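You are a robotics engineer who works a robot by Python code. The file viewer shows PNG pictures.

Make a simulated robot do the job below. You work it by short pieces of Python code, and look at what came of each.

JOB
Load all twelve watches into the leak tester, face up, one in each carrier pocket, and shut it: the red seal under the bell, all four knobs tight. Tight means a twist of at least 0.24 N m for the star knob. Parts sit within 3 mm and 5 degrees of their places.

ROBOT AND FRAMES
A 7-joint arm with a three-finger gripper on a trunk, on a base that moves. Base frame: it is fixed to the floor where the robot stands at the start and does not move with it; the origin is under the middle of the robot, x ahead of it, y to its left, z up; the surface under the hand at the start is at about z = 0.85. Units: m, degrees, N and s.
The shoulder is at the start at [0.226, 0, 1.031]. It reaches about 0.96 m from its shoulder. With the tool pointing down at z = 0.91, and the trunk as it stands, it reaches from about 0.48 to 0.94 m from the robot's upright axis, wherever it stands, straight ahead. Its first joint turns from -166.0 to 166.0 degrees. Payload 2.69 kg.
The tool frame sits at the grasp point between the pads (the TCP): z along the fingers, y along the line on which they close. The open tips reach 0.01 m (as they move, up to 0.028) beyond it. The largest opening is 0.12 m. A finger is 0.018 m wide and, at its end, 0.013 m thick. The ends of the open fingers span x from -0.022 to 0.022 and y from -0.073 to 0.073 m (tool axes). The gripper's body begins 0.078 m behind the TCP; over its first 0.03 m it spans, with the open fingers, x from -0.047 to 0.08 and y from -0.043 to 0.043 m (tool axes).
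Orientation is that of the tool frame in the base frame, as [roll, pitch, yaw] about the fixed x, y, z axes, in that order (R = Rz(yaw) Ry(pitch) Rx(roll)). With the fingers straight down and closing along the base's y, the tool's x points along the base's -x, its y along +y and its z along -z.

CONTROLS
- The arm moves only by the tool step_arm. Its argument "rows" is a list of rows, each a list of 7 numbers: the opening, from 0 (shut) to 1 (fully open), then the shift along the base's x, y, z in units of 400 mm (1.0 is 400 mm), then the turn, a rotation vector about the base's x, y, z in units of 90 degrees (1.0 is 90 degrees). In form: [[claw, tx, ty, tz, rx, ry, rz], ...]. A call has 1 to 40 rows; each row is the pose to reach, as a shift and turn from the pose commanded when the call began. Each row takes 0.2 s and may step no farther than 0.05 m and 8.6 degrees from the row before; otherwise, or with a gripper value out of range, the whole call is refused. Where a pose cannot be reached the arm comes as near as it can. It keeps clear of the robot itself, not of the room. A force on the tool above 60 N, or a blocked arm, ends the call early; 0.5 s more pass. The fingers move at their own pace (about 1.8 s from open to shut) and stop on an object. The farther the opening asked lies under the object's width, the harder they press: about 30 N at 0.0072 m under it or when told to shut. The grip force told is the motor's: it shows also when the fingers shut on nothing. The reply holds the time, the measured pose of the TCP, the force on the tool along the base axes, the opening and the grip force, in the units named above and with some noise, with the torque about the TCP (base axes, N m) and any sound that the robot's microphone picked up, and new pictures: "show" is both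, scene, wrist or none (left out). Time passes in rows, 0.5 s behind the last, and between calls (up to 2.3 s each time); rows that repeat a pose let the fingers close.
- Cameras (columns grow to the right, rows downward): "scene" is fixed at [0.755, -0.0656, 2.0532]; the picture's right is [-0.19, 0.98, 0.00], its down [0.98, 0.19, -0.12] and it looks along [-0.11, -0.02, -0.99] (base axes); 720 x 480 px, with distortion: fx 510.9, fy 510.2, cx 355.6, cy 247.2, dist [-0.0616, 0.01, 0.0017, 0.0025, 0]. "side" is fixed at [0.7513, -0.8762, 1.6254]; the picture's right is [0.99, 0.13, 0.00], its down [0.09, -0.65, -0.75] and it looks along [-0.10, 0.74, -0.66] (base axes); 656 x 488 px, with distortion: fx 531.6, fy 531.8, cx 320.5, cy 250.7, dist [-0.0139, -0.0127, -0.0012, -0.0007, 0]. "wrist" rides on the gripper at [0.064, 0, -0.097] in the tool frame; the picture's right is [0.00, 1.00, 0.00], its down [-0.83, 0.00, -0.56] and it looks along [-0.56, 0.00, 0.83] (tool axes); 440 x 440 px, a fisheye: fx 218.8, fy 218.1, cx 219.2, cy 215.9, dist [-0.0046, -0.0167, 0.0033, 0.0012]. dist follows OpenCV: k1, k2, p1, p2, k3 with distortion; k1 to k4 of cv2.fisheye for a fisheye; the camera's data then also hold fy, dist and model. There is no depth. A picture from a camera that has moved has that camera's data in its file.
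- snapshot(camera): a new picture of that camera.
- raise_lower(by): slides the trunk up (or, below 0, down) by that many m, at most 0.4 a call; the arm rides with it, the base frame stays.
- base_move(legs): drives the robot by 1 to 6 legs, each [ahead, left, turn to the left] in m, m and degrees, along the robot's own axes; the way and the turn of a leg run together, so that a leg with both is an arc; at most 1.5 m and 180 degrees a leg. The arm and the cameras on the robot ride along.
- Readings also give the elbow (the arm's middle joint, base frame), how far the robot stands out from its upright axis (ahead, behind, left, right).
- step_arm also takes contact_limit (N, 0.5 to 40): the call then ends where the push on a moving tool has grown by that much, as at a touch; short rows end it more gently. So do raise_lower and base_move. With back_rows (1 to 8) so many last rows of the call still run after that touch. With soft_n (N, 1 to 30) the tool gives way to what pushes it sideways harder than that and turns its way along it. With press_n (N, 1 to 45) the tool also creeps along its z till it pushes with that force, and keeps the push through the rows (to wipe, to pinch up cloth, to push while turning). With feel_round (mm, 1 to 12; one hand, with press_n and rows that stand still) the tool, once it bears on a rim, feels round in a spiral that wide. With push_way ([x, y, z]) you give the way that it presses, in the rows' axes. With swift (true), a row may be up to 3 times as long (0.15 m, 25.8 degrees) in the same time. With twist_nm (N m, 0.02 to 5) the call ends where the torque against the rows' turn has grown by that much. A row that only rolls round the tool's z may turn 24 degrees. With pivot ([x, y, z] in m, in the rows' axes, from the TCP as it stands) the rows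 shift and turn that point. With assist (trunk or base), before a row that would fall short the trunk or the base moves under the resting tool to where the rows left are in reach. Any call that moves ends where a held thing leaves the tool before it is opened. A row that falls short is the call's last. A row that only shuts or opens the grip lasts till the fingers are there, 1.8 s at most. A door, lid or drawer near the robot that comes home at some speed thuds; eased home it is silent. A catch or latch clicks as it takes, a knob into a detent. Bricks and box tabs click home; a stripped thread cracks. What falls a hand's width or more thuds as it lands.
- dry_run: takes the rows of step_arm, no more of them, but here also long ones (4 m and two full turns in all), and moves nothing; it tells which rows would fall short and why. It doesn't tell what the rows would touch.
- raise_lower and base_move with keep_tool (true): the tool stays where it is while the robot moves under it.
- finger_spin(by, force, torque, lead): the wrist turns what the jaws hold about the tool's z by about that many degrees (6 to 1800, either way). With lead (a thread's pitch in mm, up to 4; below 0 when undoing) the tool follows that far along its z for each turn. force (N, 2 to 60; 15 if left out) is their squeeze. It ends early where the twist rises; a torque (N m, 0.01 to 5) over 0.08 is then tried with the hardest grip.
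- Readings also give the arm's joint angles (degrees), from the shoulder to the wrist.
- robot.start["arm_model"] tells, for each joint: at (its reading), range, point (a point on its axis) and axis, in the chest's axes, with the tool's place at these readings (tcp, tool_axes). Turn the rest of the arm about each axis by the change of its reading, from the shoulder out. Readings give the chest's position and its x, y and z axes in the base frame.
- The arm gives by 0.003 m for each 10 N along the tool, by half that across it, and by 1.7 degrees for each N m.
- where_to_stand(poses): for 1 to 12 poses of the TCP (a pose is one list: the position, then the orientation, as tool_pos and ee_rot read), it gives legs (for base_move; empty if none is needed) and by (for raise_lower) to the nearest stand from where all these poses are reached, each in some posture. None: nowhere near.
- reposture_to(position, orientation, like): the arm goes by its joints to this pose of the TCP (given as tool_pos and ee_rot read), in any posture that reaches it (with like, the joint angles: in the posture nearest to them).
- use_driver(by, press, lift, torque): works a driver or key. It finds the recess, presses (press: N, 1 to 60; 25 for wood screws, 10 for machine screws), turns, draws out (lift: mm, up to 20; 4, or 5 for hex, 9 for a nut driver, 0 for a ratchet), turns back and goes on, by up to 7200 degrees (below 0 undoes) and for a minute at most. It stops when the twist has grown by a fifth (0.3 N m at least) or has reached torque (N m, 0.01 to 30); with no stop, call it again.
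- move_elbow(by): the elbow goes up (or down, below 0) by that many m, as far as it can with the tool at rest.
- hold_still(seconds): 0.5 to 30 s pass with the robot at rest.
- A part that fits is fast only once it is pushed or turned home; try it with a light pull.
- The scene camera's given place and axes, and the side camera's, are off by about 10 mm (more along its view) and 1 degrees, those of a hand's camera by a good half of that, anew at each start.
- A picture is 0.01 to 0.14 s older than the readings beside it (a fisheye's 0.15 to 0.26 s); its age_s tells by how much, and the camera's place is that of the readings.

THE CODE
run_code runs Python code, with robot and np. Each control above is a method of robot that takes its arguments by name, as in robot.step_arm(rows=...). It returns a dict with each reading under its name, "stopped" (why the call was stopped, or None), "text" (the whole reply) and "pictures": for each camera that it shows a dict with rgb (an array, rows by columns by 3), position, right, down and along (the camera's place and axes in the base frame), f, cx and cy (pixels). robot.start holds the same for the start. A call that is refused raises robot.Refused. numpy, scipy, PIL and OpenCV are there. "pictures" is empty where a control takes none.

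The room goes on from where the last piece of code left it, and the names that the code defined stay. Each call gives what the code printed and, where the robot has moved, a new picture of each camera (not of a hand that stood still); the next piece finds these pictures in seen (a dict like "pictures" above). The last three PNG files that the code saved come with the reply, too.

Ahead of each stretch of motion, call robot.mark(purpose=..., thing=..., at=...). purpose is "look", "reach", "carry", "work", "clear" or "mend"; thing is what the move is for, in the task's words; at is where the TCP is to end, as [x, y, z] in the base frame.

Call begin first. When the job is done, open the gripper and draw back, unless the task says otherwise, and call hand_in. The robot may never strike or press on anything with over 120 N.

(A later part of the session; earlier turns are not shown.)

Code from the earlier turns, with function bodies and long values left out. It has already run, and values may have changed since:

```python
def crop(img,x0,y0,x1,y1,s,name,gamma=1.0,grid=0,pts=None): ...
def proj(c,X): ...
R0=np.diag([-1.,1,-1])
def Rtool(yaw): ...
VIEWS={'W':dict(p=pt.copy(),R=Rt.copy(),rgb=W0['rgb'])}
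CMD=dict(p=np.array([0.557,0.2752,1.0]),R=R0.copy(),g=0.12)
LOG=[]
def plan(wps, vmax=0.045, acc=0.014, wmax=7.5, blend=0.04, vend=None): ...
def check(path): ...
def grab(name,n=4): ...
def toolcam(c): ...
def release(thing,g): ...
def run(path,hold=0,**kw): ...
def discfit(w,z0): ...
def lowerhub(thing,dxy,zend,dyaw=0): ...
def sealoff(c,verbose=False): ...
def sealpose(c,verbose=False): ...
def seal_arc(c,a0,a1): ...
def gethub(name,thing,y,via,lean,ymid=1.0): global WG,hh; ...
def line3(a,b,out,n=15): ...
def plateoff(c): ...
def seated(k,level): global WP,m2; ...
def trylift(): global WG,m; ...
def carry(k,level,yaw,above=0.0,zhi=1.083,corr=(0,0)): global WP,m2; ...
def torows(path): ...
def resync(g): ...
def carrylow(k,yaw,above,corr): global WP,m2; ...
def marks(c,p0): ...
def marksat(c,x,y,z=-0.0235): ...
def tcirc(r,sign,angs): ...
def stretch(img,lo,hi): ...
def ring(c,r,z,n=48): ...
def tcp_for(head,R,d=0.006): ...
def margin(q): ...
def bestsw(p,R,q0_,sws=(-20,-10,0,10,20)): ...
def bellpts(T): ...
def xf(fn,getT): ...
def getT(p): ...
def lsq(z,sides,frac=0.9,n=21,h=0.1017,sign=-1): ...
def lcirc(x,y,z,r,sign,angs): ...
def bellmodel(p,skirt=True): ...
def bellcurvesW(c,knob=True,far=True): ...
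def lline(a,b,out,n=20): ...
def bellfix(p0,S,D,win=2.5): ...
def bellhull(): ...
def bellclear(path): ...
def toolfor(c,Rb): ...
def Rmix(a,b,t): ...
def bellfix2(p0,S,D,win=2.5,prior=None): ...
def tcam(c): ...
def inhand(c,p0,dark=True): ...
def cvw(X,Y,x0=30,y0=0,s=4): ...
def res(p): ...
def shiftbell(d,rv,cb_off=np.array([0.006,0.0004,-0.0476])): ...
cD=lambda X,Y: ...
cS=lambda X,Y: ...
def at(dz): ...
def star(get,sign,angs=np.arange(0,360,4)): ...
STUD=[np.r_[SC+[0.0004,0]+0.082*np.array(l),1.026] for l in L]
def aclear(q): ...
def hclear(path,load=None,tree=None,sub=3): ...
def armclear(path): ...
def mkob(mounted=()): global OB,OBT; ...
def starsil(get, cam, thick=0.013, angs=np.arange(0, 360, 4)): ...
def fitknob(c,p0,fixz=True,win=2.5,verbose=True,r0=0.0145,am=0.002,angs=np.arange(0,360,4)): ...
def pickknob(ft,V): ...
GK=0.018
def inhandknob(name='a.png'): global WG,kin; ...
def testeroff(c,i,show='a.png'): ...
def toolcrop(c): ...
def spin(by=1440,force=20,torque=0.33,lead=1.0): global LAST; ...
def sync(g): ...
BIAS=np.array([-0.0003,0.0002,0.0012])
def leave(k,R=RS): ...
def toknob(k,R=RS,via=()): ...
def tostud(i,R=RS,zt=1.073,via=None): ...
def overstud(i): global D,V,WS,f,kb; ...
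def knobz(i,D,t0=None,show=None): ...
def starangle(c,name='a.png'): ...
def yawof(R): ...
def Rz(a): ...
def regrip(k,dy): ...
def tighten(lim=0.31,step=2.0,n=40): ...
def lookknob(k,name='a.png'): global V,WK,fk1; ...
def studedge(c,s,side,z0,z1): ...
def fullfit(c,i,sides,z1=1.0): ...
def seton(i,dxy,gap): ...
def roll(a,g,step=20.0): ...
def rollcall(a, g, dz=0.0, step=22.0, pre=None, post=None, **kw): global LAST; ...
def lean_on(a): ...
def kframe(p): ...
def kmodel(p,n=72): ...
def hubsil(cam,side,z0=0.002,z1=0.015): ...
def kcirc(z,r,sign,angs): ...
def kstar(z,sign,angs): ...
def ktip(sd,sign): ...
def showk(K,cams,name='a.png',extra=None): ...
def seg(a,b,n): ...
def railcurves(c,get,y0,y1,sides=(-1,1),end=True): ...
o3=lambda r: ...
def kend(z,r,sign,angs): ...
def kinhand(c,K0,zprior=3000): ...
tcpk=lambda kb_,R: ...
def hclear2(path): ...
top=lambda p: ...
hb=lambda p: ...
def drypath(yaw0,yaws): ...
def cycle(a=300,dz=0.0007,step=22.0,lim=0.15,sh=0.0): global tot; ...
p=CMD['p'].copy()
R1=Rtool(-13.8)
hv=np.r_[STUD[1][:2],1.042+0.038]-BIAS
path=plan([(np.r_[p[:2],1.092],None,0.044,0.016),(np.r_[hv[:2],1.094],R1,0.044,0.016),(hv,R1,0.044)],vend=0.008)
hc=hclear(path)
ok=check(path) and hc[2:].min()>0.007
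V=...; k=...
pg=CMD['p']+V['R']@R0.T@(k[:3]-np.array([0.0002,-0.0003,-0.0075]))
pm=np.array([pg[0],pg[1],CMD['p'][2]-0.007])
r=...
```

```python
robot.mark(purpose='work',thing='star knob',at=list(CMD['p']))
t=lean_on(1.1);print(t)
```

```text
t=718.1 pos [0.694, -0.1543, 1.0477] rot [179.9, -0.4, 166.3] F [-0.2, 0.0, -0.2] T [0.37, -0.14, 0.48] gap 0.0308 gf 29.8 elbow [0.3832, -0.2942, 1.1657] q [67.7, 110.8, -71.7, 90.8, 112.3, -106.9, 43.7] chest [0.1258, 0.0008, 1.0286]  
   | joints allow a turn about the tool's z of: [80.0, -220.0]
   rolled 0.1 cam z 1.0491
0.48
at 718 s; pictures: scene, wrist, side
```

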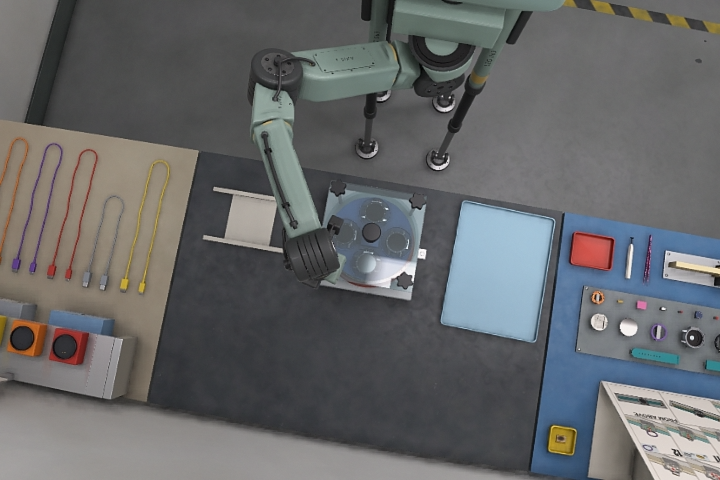

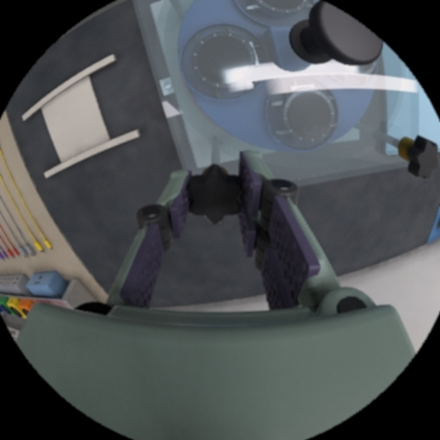

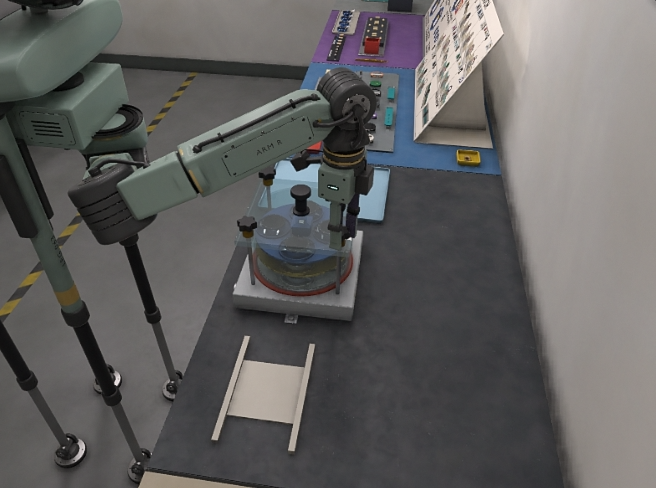

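```python
p=CMD['p'].copy();g0=CMD['g'];CMD['g']=0.044
path=plan([(p+[0,0,0.062],None,0.044,0.025),(np.array([0.66,-0.31,1.115]),None,0.10)],acc=0.010)
for q in path: print(np.round(q[0],4),round(q[2],3))
print(hclear(path)); 
try: print(armclear(path))
except Exception as e: print(e)
check(path);CMD['g']=g0
for l in LOG[-3:]: print(str(l)[:300])
```

```text
[ 0.6942 -0.1542  1.0548] 0.044
[ 0.6942 -0.1542  1.0708] 0.044
[ 0.6939 -0.1557  1.0966] 0.045
[ 0.6876 -0.1844  1.1116] 0.055
[ 0.678  -0.2282  1.1128] 0.071
[ 0.6703 -0.2633  1.1138] 0.083
[ 0.6647 -0.2886  1.1144] 0.092
[ 0.6613 -0.3042  1.1148] 0.098
[ 0.66  -0.31   1.115] 0.1
[0.004 0.004 0.01  0.031 0.042 0.046 0.063 0.079 0.089]
(np.float64(0.154), np.float64(1.0), array([  76.,  115.,  -71.,   73.,  110., -114.,   20.]))
9 every row is in reach
{'stopped': None, 'text': "clock: 716.5\ntool_pos: [0.694, -0.1547, 1.0477]\nee_rot: [179.8, -0.3, 166.3]\nforce: [-0.9, 0.2, -0.6]\ntorque: [0.02, 0.01, 0.01]\nfinger_gap: 0.0416\ngrasp_force: 0.0\njoint angles: [67.7, 110.8, -71.8, 90.7, 112.3, -106.9, 43.5]\nelbow: [0.3832, -0.2942, 1.1657]\njoin
{'stopped': None, 'text': "clock: 717.4\ntool_pos: [0.694, -0.1544, 1.0477]\nee_rot: [179.9, -0.3, 166.2]\nforce: [-0.1, 0.2, 0.1]\nmean force: [0.43, 0.14, 0.2]\ntorque: [0.27, 0.17, 0.04]\nfinger_gap: 0.0308\ngrasp_force: 29.7\njoint angles: [67.7, 110.8, -71.7, 90.8, 112.3, -106.9, 43.6]\nelbow: 
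{'stopped': None, 'text': "clock: 718.1\ntool_pos: [0.694, -0.1543, 1.0477]\nee_rot: [179.9, -0.4, 166.3]\nforce: [-0.2, 0.0, -0.2]\ntorque: [0.37, -0.14, 0.48]\nfinger_gap: 0.0308\ngrasp_force: 29.8\njoint angles: [67.7, 110.8, -71.7, 90.8, 112.3, -106.9, 43.7]\nelbow: [0.3832, -0.2942, 1.1657]\njo
at 718 s; pictures: scene, wrist, side
```

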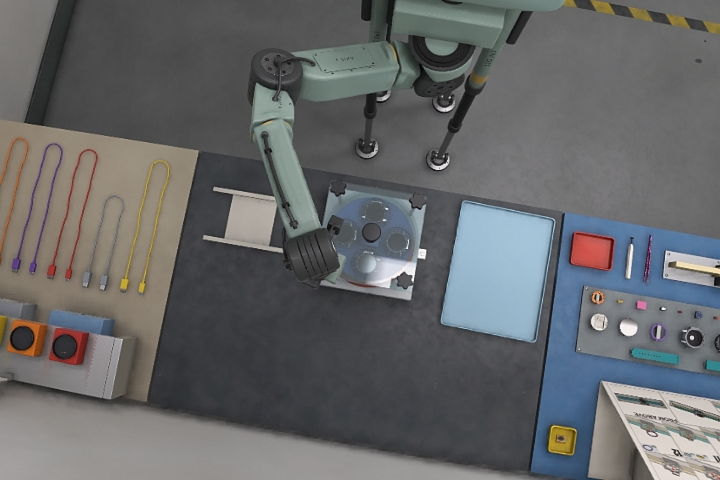

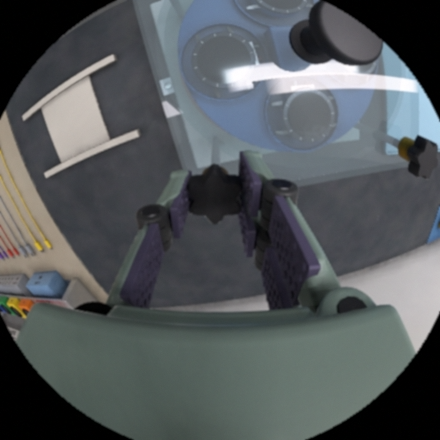

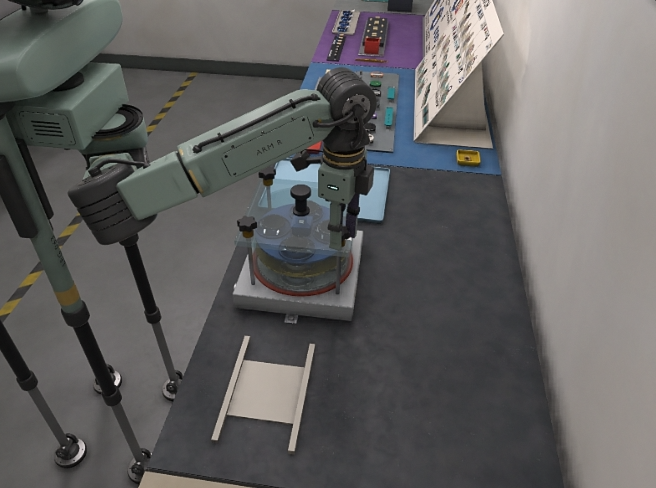

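```python
for l in LOG:
    try:
        if l['clock']>380 and abs(l['tool_pos'][2]-1.048)<0.012 and l['torque'][2]>0.15:
            print(l['clock'],l['tool_pos'],l['ee_rot'],l['torque'],l['finger_gap'],l['stopped'],'|',l['text'].split('\n')[-1][:160])
    except Exception as e: pass
print(STUD)
```

```text
637.0 [0.6944, 0.0105, 1.0484] [-179.9, -0.3, 134.5] [-0.24, 0.31, 0.38] 0.0308 None | chest axes: [[1.0, 0.0001, 0.0], [-0.0001, 1.0, 0.0001], [0.0, -0.0001, 1.0]]
711.5 [0.5304, -0.152, 1.0496] [-180.0, -0.5, 119.1] [-0.26, 0.34, 0.33] 0.0306 None | chest axes: [[1.0, 0.0, 0.0], [0.0, 1.0, 0.0], [0.0, 0.0, 1.0]]
718.1 [0.694, -0.1543, 1.0477] [179.9, -0.4, 166.3] [0.37, -0.14, 0.48] 0.0308 None | chest axes: [[1.0, 0.0, 0.0], [0.0, 1.0, 0.0], [0.0, 0.0, 1.0]]
[array([ 0.531 , -0.1526,  1.026 ]), array([ 0.695 , -0.1526,  1.026 ]), array([0.695 , 0.0114, 1.026 ]), array([0.531 , 0.0114, 1.026 ])]
at 718 s; pictures: none, as the robot has not moved
```

```python
for l in LOG:
    try:
        if abs(l['tool_pos'][0]-0.531)<0.01 and abs(l['tool_pos'][1]-0.011)<0.01 and l['tool_pos'][2]<1.08:
            print(l['clock'],l['tool_pos'],l['ee_rot'],l['force'],l['torque'],l['finger_gap'],l['stopped'],'|',l['text'].split('\n')[-1][:260])
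    except Exception as e: print(e)
```

```text
371.2 [0.529, 0.0099, 1.0714] [179.8, -0.1, -149.8] [0.9, -0.2, -0.6] [0.04, 0.01, 0.0] 0.031 None | chest axes: [[1.0, 0.0, 0.0], [0.0, 1.0, 0.0], [0.0, 0.0, 1.0]]
374.1 [0.5325, 0.0112, 1.0518] [-180.0, -0.1, -149.7] [-0.4, -3.0, 0.1] [-0.1, 0.02, 0.01] 0.031 stopped in row 12: the force on the tool changed by as much as was asked; the commanded pose now lies on the row's line, as far along as the tool got | stopped in row 12: the force on the tool changed by as much as was asked; the commanded pose now lies on the row's line, as far along as the tool got
440.3 [0.5304, 0.0105, 1.0526] [-179.3, -0.3, -4.2] [0.3, 0.2, 0.0] [-0.02, -0.04, 0.02] 0.0457 None | strokes: 7
499.7 [0.5314, 0.0105, 1.0502] [-179.3, -0.1, -64.1] [-1.1, -0.3, -0.1] [0.0, -0.01, 0.01] 0.0457 None | strokes: 8
567.6 [0.5307, 0.0108, 1.0497] [-179.7, -0.4, 20.9] [0.1, -0.2, -0.5] [0.0, -0.01, 0.0] 0.0461 it turns too hard, or the strokes slip, at about 0.20 N m | stopped: it turns too hard, or the strokes slip, at about 0.20 N m
569.8 [0.5309, 0.0087, 1.0499] [179.7, 0.0, 46.2] [-0.3, 0.4, -0.1] [0.0, 0.04, -0.01] 0.0418 None | chest axes: [[1.0, 0.0, 0.0], [0.0, 1.0, 0.0], [0.0, 0.0, 1.0]]
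570.7 [0.5306, 0.0091, 1.0499] [179.8, 0.1, 46.3] [-2.6, 0.9, 0.2] [-0.01, -0.14, 0.0] 0.0305 None | chest axes: [[1.0, 0.0, 0.0001], [0.0, 1.0, -0.0001], [-0.0001, 0.0001, 1.0]]
574.4 [0.5306, 0.0091, 1.0499] [180.0, -0.1, 30.4] [-0.2, 0.1, 0.1] [-0.47, -0.27, -0.01] 0.0305 stopped in row 9: the torque grew by the amount asked; the commanded pose is now the measured one | stopped in row 9: the torque grew by the amount asked; the commanded pose is now the measured one
574.9 [0.5306, 0.0091, 1.0498] [179.9, 0.0, 30.4] [0.5, -0.4, -0.2] [0.0, 0.02, -0.01] 0.0436 None | chest axes: [[1.0, 0.0, 0.0], [0.0, 1.0, 0.0], [0.0, 0.0, 1.0]]
at 718 s; pictures: none, as the robot has not moved
```

```python
for l in LOG:
    try:
        if l['clock']>250 and l['tool_pos'][2]<1.06 and l['tool_pos'][2]>1.04 and min(np.hypot(l['tool_pos'][0]-s[0],l['tool_pos'][1]-s[1]) for s in STUD[:3])<0.01:
            print(l['clock'],l['tool_pos'],l['ee_rot'],l['torque'],l['finger_gap'],str(l['stopped'])[:110])
    except Exception as e: print(e)
```

```text
251.0 [0.6954, -0.1536, 1.053] [180.0, 0.1, -149.9] [0.01, 0.01, 0.01] 0.0309 stopped in row 14: the force on the tool changed by as much as was asked; the commanded pose now lies on the r
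314.3 [0.694, -0.1529, 1.0497] [-179.5, -0.1, 169.8] [0.02, 0.01, -0.02] 0.0455 None
315.5 [0.694, -0.1528, 1.0497] [-179.5, -0.1, 169.8] [-0.02, 0.04, 0.02] 0.0309 None
316.7 [0.694, -0.1529, 1.0497] [-179.5, -0.1, 169.8] [0.03, -0.06, -0.01] 0.0309 None
360.5 [0.6948, -0.1529, 1.048] [-179.5, -0.9, -132.9] [0.0, 0.01, -0.03] 0.0457 the twist at the wrist rose to the torque asked for
590.7 [0.6956, 0.0103, 1.0525] [-179.9, -0.1, -30.1] [-0.03, 0.03, 0.0] 0.0308 stopped in row 11: the force on the tool changed by as much as was asked; the commanded pose now lies on the r
593.7 [0.6949, 0.0107, 1.0507] [-179.7, -0.3, 90.1] [-0.04, -0.01, 0.02] 0.0308 None
598.5 [0.6952, 0.0104, 1.0509] [180.0, -0.3, 30.2] [0.02, 0.01, 0.0] 0.0308 None
602.6 [0.6944, 0.0103, 1.0507] [-179.9, -0.2, 89.9] [0.0, -0.03, 0.01] 0.0308 None
607.9 [0.6963, 0.0112, 1.0517] [-179.8, -0.3, 29.7] [0.01, 0.0, 0.0] 0.0308 None
611.7 [0.6948, 0.0117, 1.0508] [-179.8, -0.3, 89.7] [-0.02, 0.01, 0.02] 0.0308 None
616.2 [0.6948, 0.01, 1.0506] [179.9, -0.2, 29.7] [-0.01, -0.03, -0.01] 0.0308 None
619.8 [0.6946, 0.0103, 1.0495] [179.9, -0.3, 89.7] [0.02, -0.03, 0.06] 0.0308 None
624.6 [0.6951, 0.0106, 1.0495] [179.8, -0.3, 30.0] [-0.02, -0.06, 0.04] 0.0308 None
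630.3 [0.6958, 0.0116, 1.0483] [179.8, -0.2, 90.5] [-0.07, -0.04, 0.1] 0.0308 None
633.1 [0.6945, 0.0105, 1.0485] [-179.8, -0.3, 150.2] [-0.05, 0.04, 0.03] 0.0308 None
636.4 [0.6944, 0.0105, 1.0484] [-180.0, -0.4, 134.8] [-0.11, 0.32, -0.14] 0.0308 stopped in row 9: the torque grew by the amount asked; the commanded pose is now the measured one
637.0 [0.6944, 0.0105, 1.0484] [-179.9, -0.3, 134.5] [-0.24, 0.31, 0.38] 0.0308 None
637.6 [0.6945, 0.0105, 1.0484] [-179.9, -0.5, 133.8] [-0.01, 0.0, -0.01] 0.0448 None
665.4 [0.5293, -0.1517, 1.0559] [-180.0, -0.4, 16.5] [-0.02, 0.0, 0.01] 0.0415 None
666.9 [0.5321, -0.1529, 1.0539] [-179.9, -0.4, 16.5] [-0.01, 0.01, 0.04] 0.0311 None
670.7 [0.5322, -0.1528, 1.0536] [180.0, -0.3, 76.8] [0.15, 0.03, 0.05] 0.0311 None
675.4 [0.5313, -0.154, 1.0525] [-180.0, -0.3, 16.4] [0.01, -0.02, 0.02] 0.0307 None
679.0 [0.5309, -0.1549, 1.0516] [-179.9, -0.4, 76.5] [-0.05, -0.08, 0.04] 0.0307 None
683.5 [0.5307, -0.1539, 1.0519] [-179.9, -0.2, 16.8] [0.03, 0.01, 0.07] 0.0312 None
687.2 [0.531, -0.1528, 1.051] [180.0, -0.1, 76.6] [0.01, -0.03, 0.05] 0.0312 None
691.7 [0.5316, -0.1525, 1.0506] [-180.0, -0.1, 16.8] [-0.02, -0.04, 0.03] 0.0312 None
695.3 [0.5305, -0.1528, 1.0494] [-179.9, -0.2, 76.4] [-0.07, -0.06, 0.01] 0.0312 None
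700.2 [0.5319, -0.1528, 1.0495] [179.9, -0.2, 16.8] [0.02, 0.01, 0.01] 0.0312 None
704.0 [0.5289, -0.1536, 1.0491] [-179.7, -0.2, 166.4] [-0.02, -0.09, 0.03] 0.0312 None
710.8 [0.5304, -0.152, 1.0496] [-179.9, -0.6, 119.6] [0.18, -0.49, -0.02] 0.0306 stopped in row 24: the torque grew by the amount asked; the commanded pose is now the measured one
711.5 [0.5304, -0.152, 1.0496] [-180.0, -0.5, 119.1] [-0.26, 0.34, 0.33] 0.0306 None
712.1 [0.5304, -0.1519, 1.0496] [-179.9, -0.5, 118.8] [0.01, 0.0, 0.03] 0.0437 None
716.5 [0.694, -0.1547, 1.0477] [179.8, -0.3, 166.3] [0.02, 0.01, 0.01] 0.0416 None
717.4 [0.694, -0.1544, 1.0477] [179.9, -0.3, 166.2] [0.27, 0.17, 0.04] 0.0308 None
718.1 [0.694, -0.1543, 1.0477] [179.9, -0.4, 166.3] [0.37, -0.14, 0.48] 0.0308 None
at 718 s; pictures: none, as the robot has not moved
```

```python
release('star knob',0.044)
p=CMD['p'].copy();end=np.array([0.66,-0.31,1.115])
robot.mark(purpose='clear',thing='leak tester',at=list(end))
path=plan([(p+[0,0,0.062],None,0.044,0.025),(end,None,0.12)],acc=0.010)
r=run(path)
print(r['stopped'])
```

```text
t=718.6 pos [0.694, -0.1544, 1.0477] rot [179.8, -0.3, 165.3] F [-1.2, 0.7, 0.0] T [-0.03, -0.03, 0.02] gap 0.0435 gf 0.1 elbow [0.3832, -0.2942, 1.1657] q [67.7, 110.9, -71.8, 90.8, 112.4, -106.8, 44.5] chest [0.1258, 0.0009, 1.0286]  
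   | mean force: [-0.32, -0.48, -0.02]
   | joints allow a turn about the tool's z of: [80.0, -220.0]
   pose [ 0.6939 -0.1531  1.0503] minus cmd mm [-0.3  1.1  1.5] deg [0.19 0.28 0.19] rows 1
   swivel 3.2 clear 0.181
t=720.7 pos [0.6604, -0.3106, 1.1119] rot [179.7, -0.1, 165.1] F [0.9, 0.3, 0.2] T [0.04, -0.03, 0.01] gap 0.1202 gf 0.1 elbow [0.3384, -0.3084, 1.1833] q [75.7, 113.3, -68.9, 72.4, 108.3, -115.6, 20.4] chest [0.1258, 0.0008, 1.0282]  
   | joints allow a turn about the tool's z of: [30.0, -190.0]
   pose [ 0.6601 -0.3092  1.1149] minus cmd mm [ 0.1  0.8 -0.1] deg [ 0.41 -0.04  0.  ] rows 9
   swivel -2.2 clear 0.225
None
at 721 s; pictures: scene, wrist, side
```

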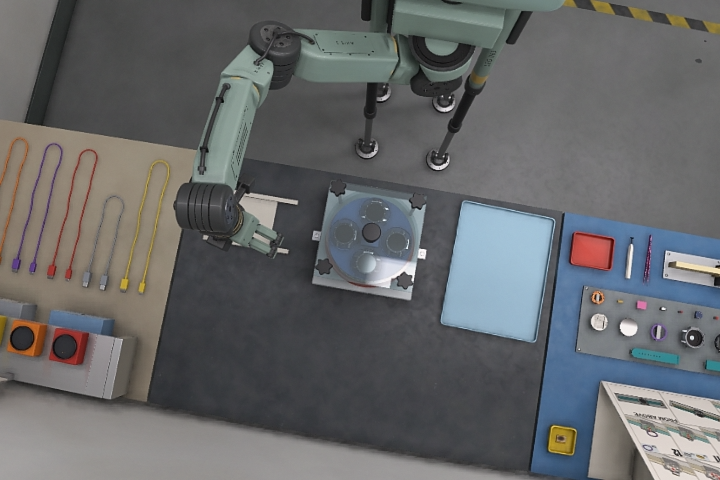

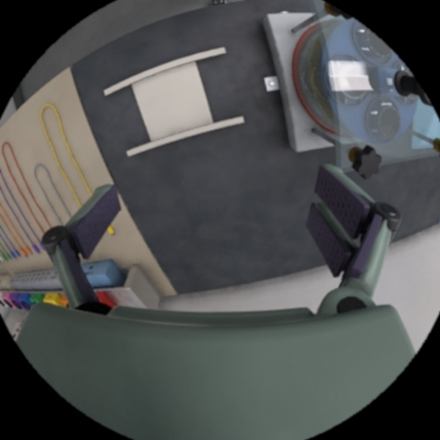

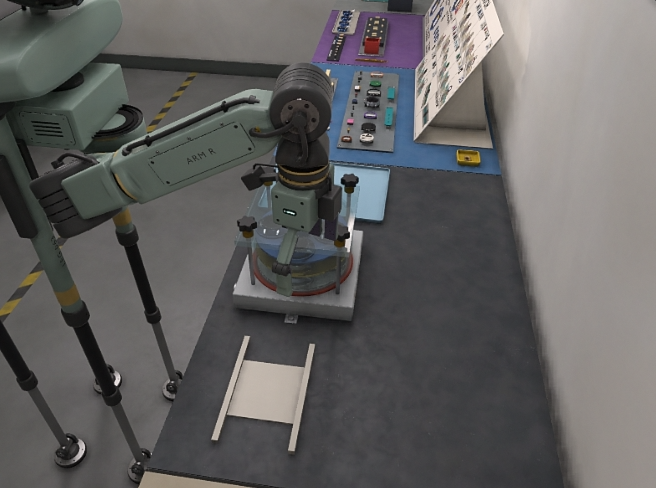

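```python
from PIL import Image
a=robot.start['pictures']['scene']['rgb'];b=seen['scene']['rgb']
Image.fromarray(np.vstack([a,b])).resize((1080,1440),Image.LANCZOS).save('fin_cmp.png')
c1=Image.fromarray(b[165:315,295:445]).resize((750,750),Image.LANCZOS)
w=seen['wrist']['rgb'];c2=Image.fromarray(w[0:200,240:440]).resize((750,750),Image.LANCZOS)
im=Image.new('RGB',(1500,750));im.paste(c1,(0,0));im.paste(c2,(750,0));im.save('fin_zoom.png')
```

```text
at 721 s; pictures: fin_cmp.png, fin_zoom.png
```

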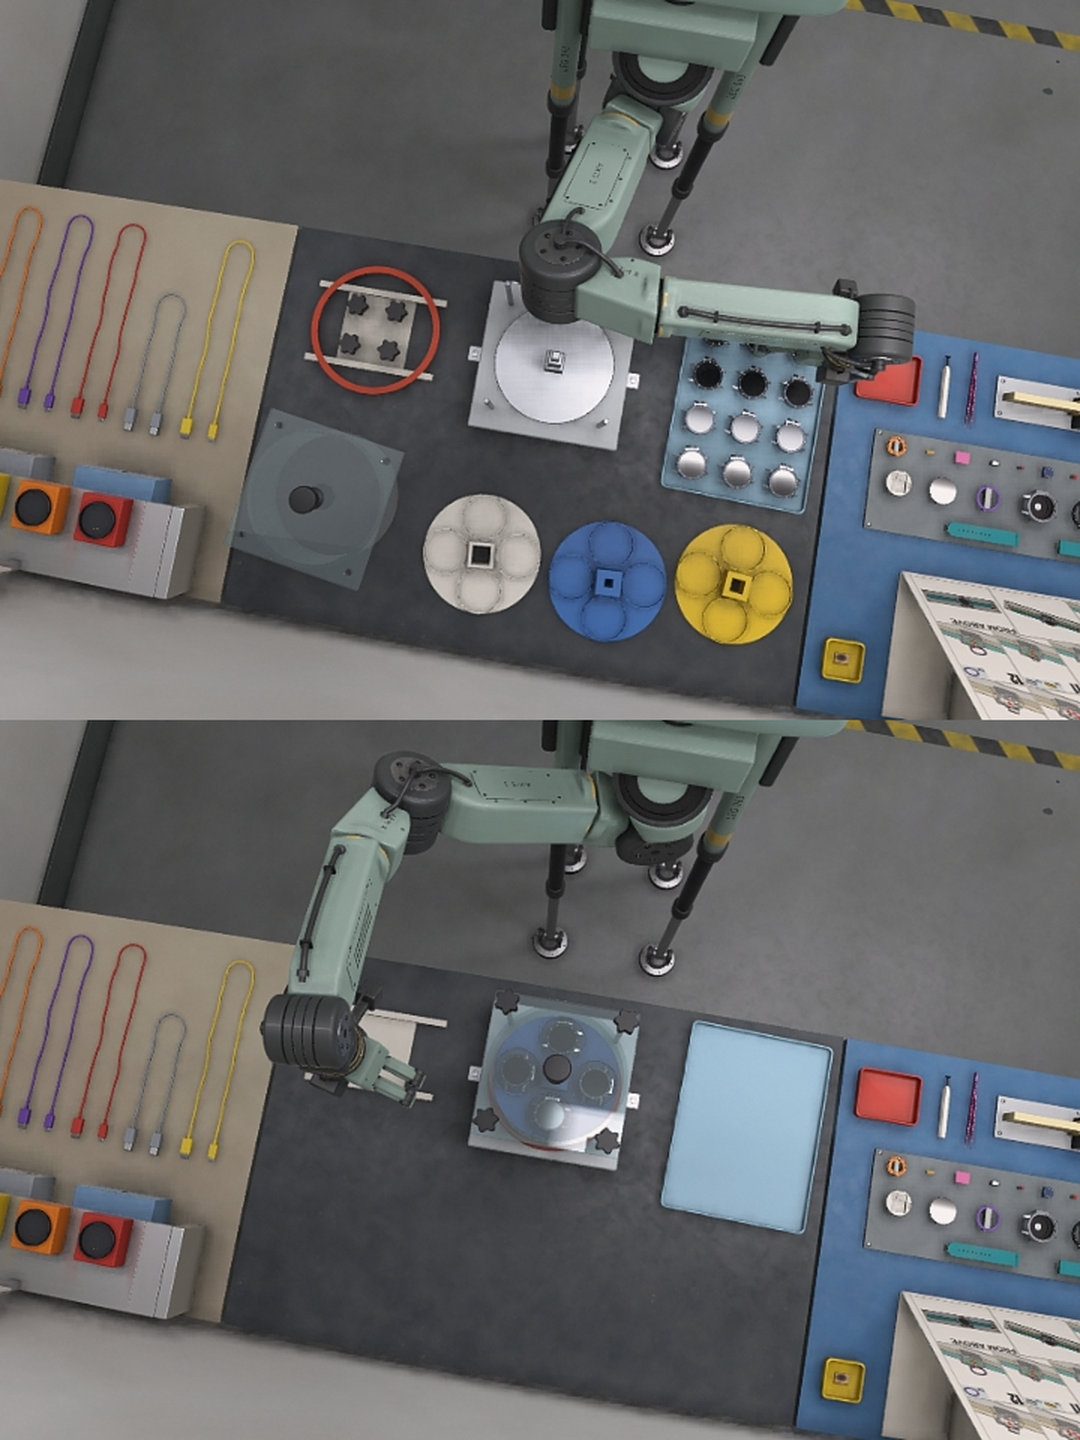

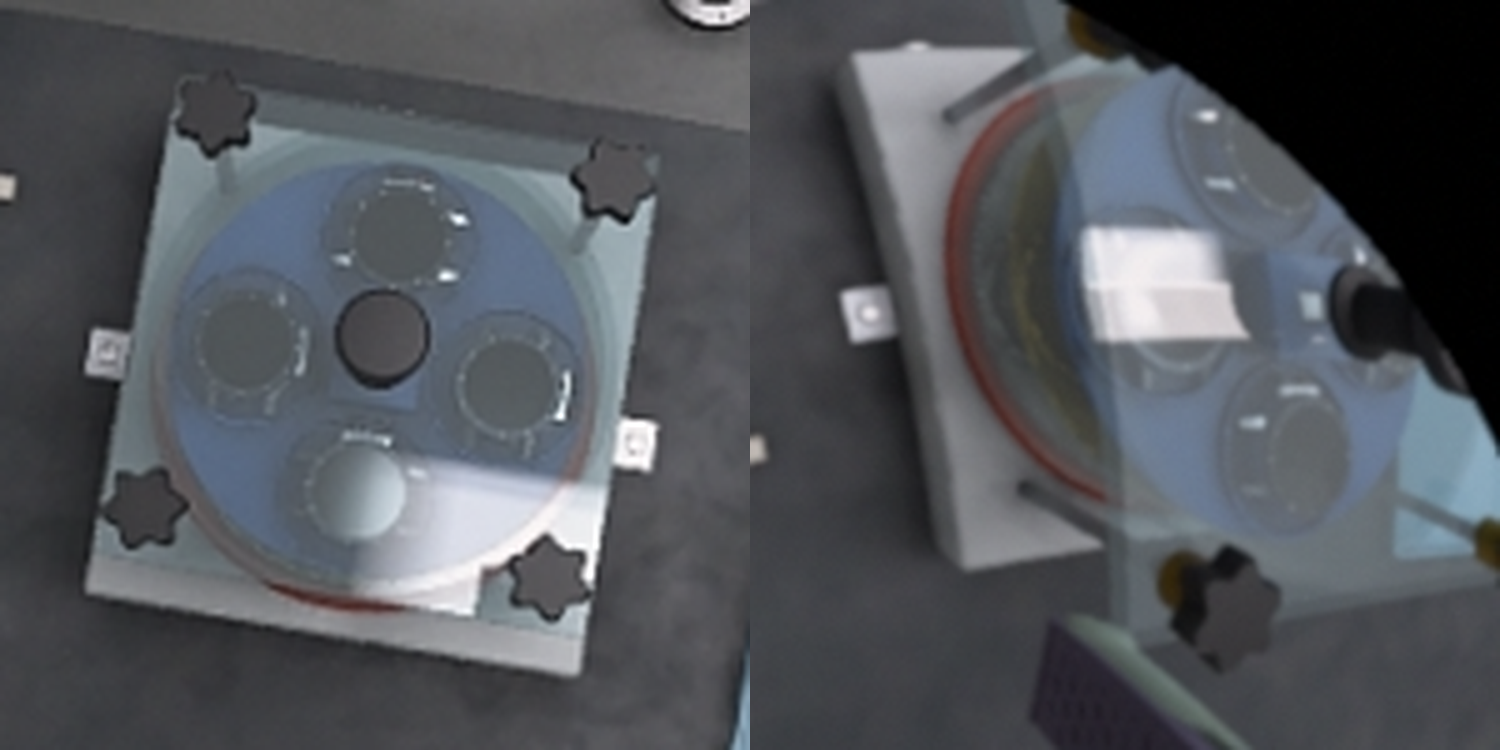

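Request:
hand_in()

```text
Handed in.
```

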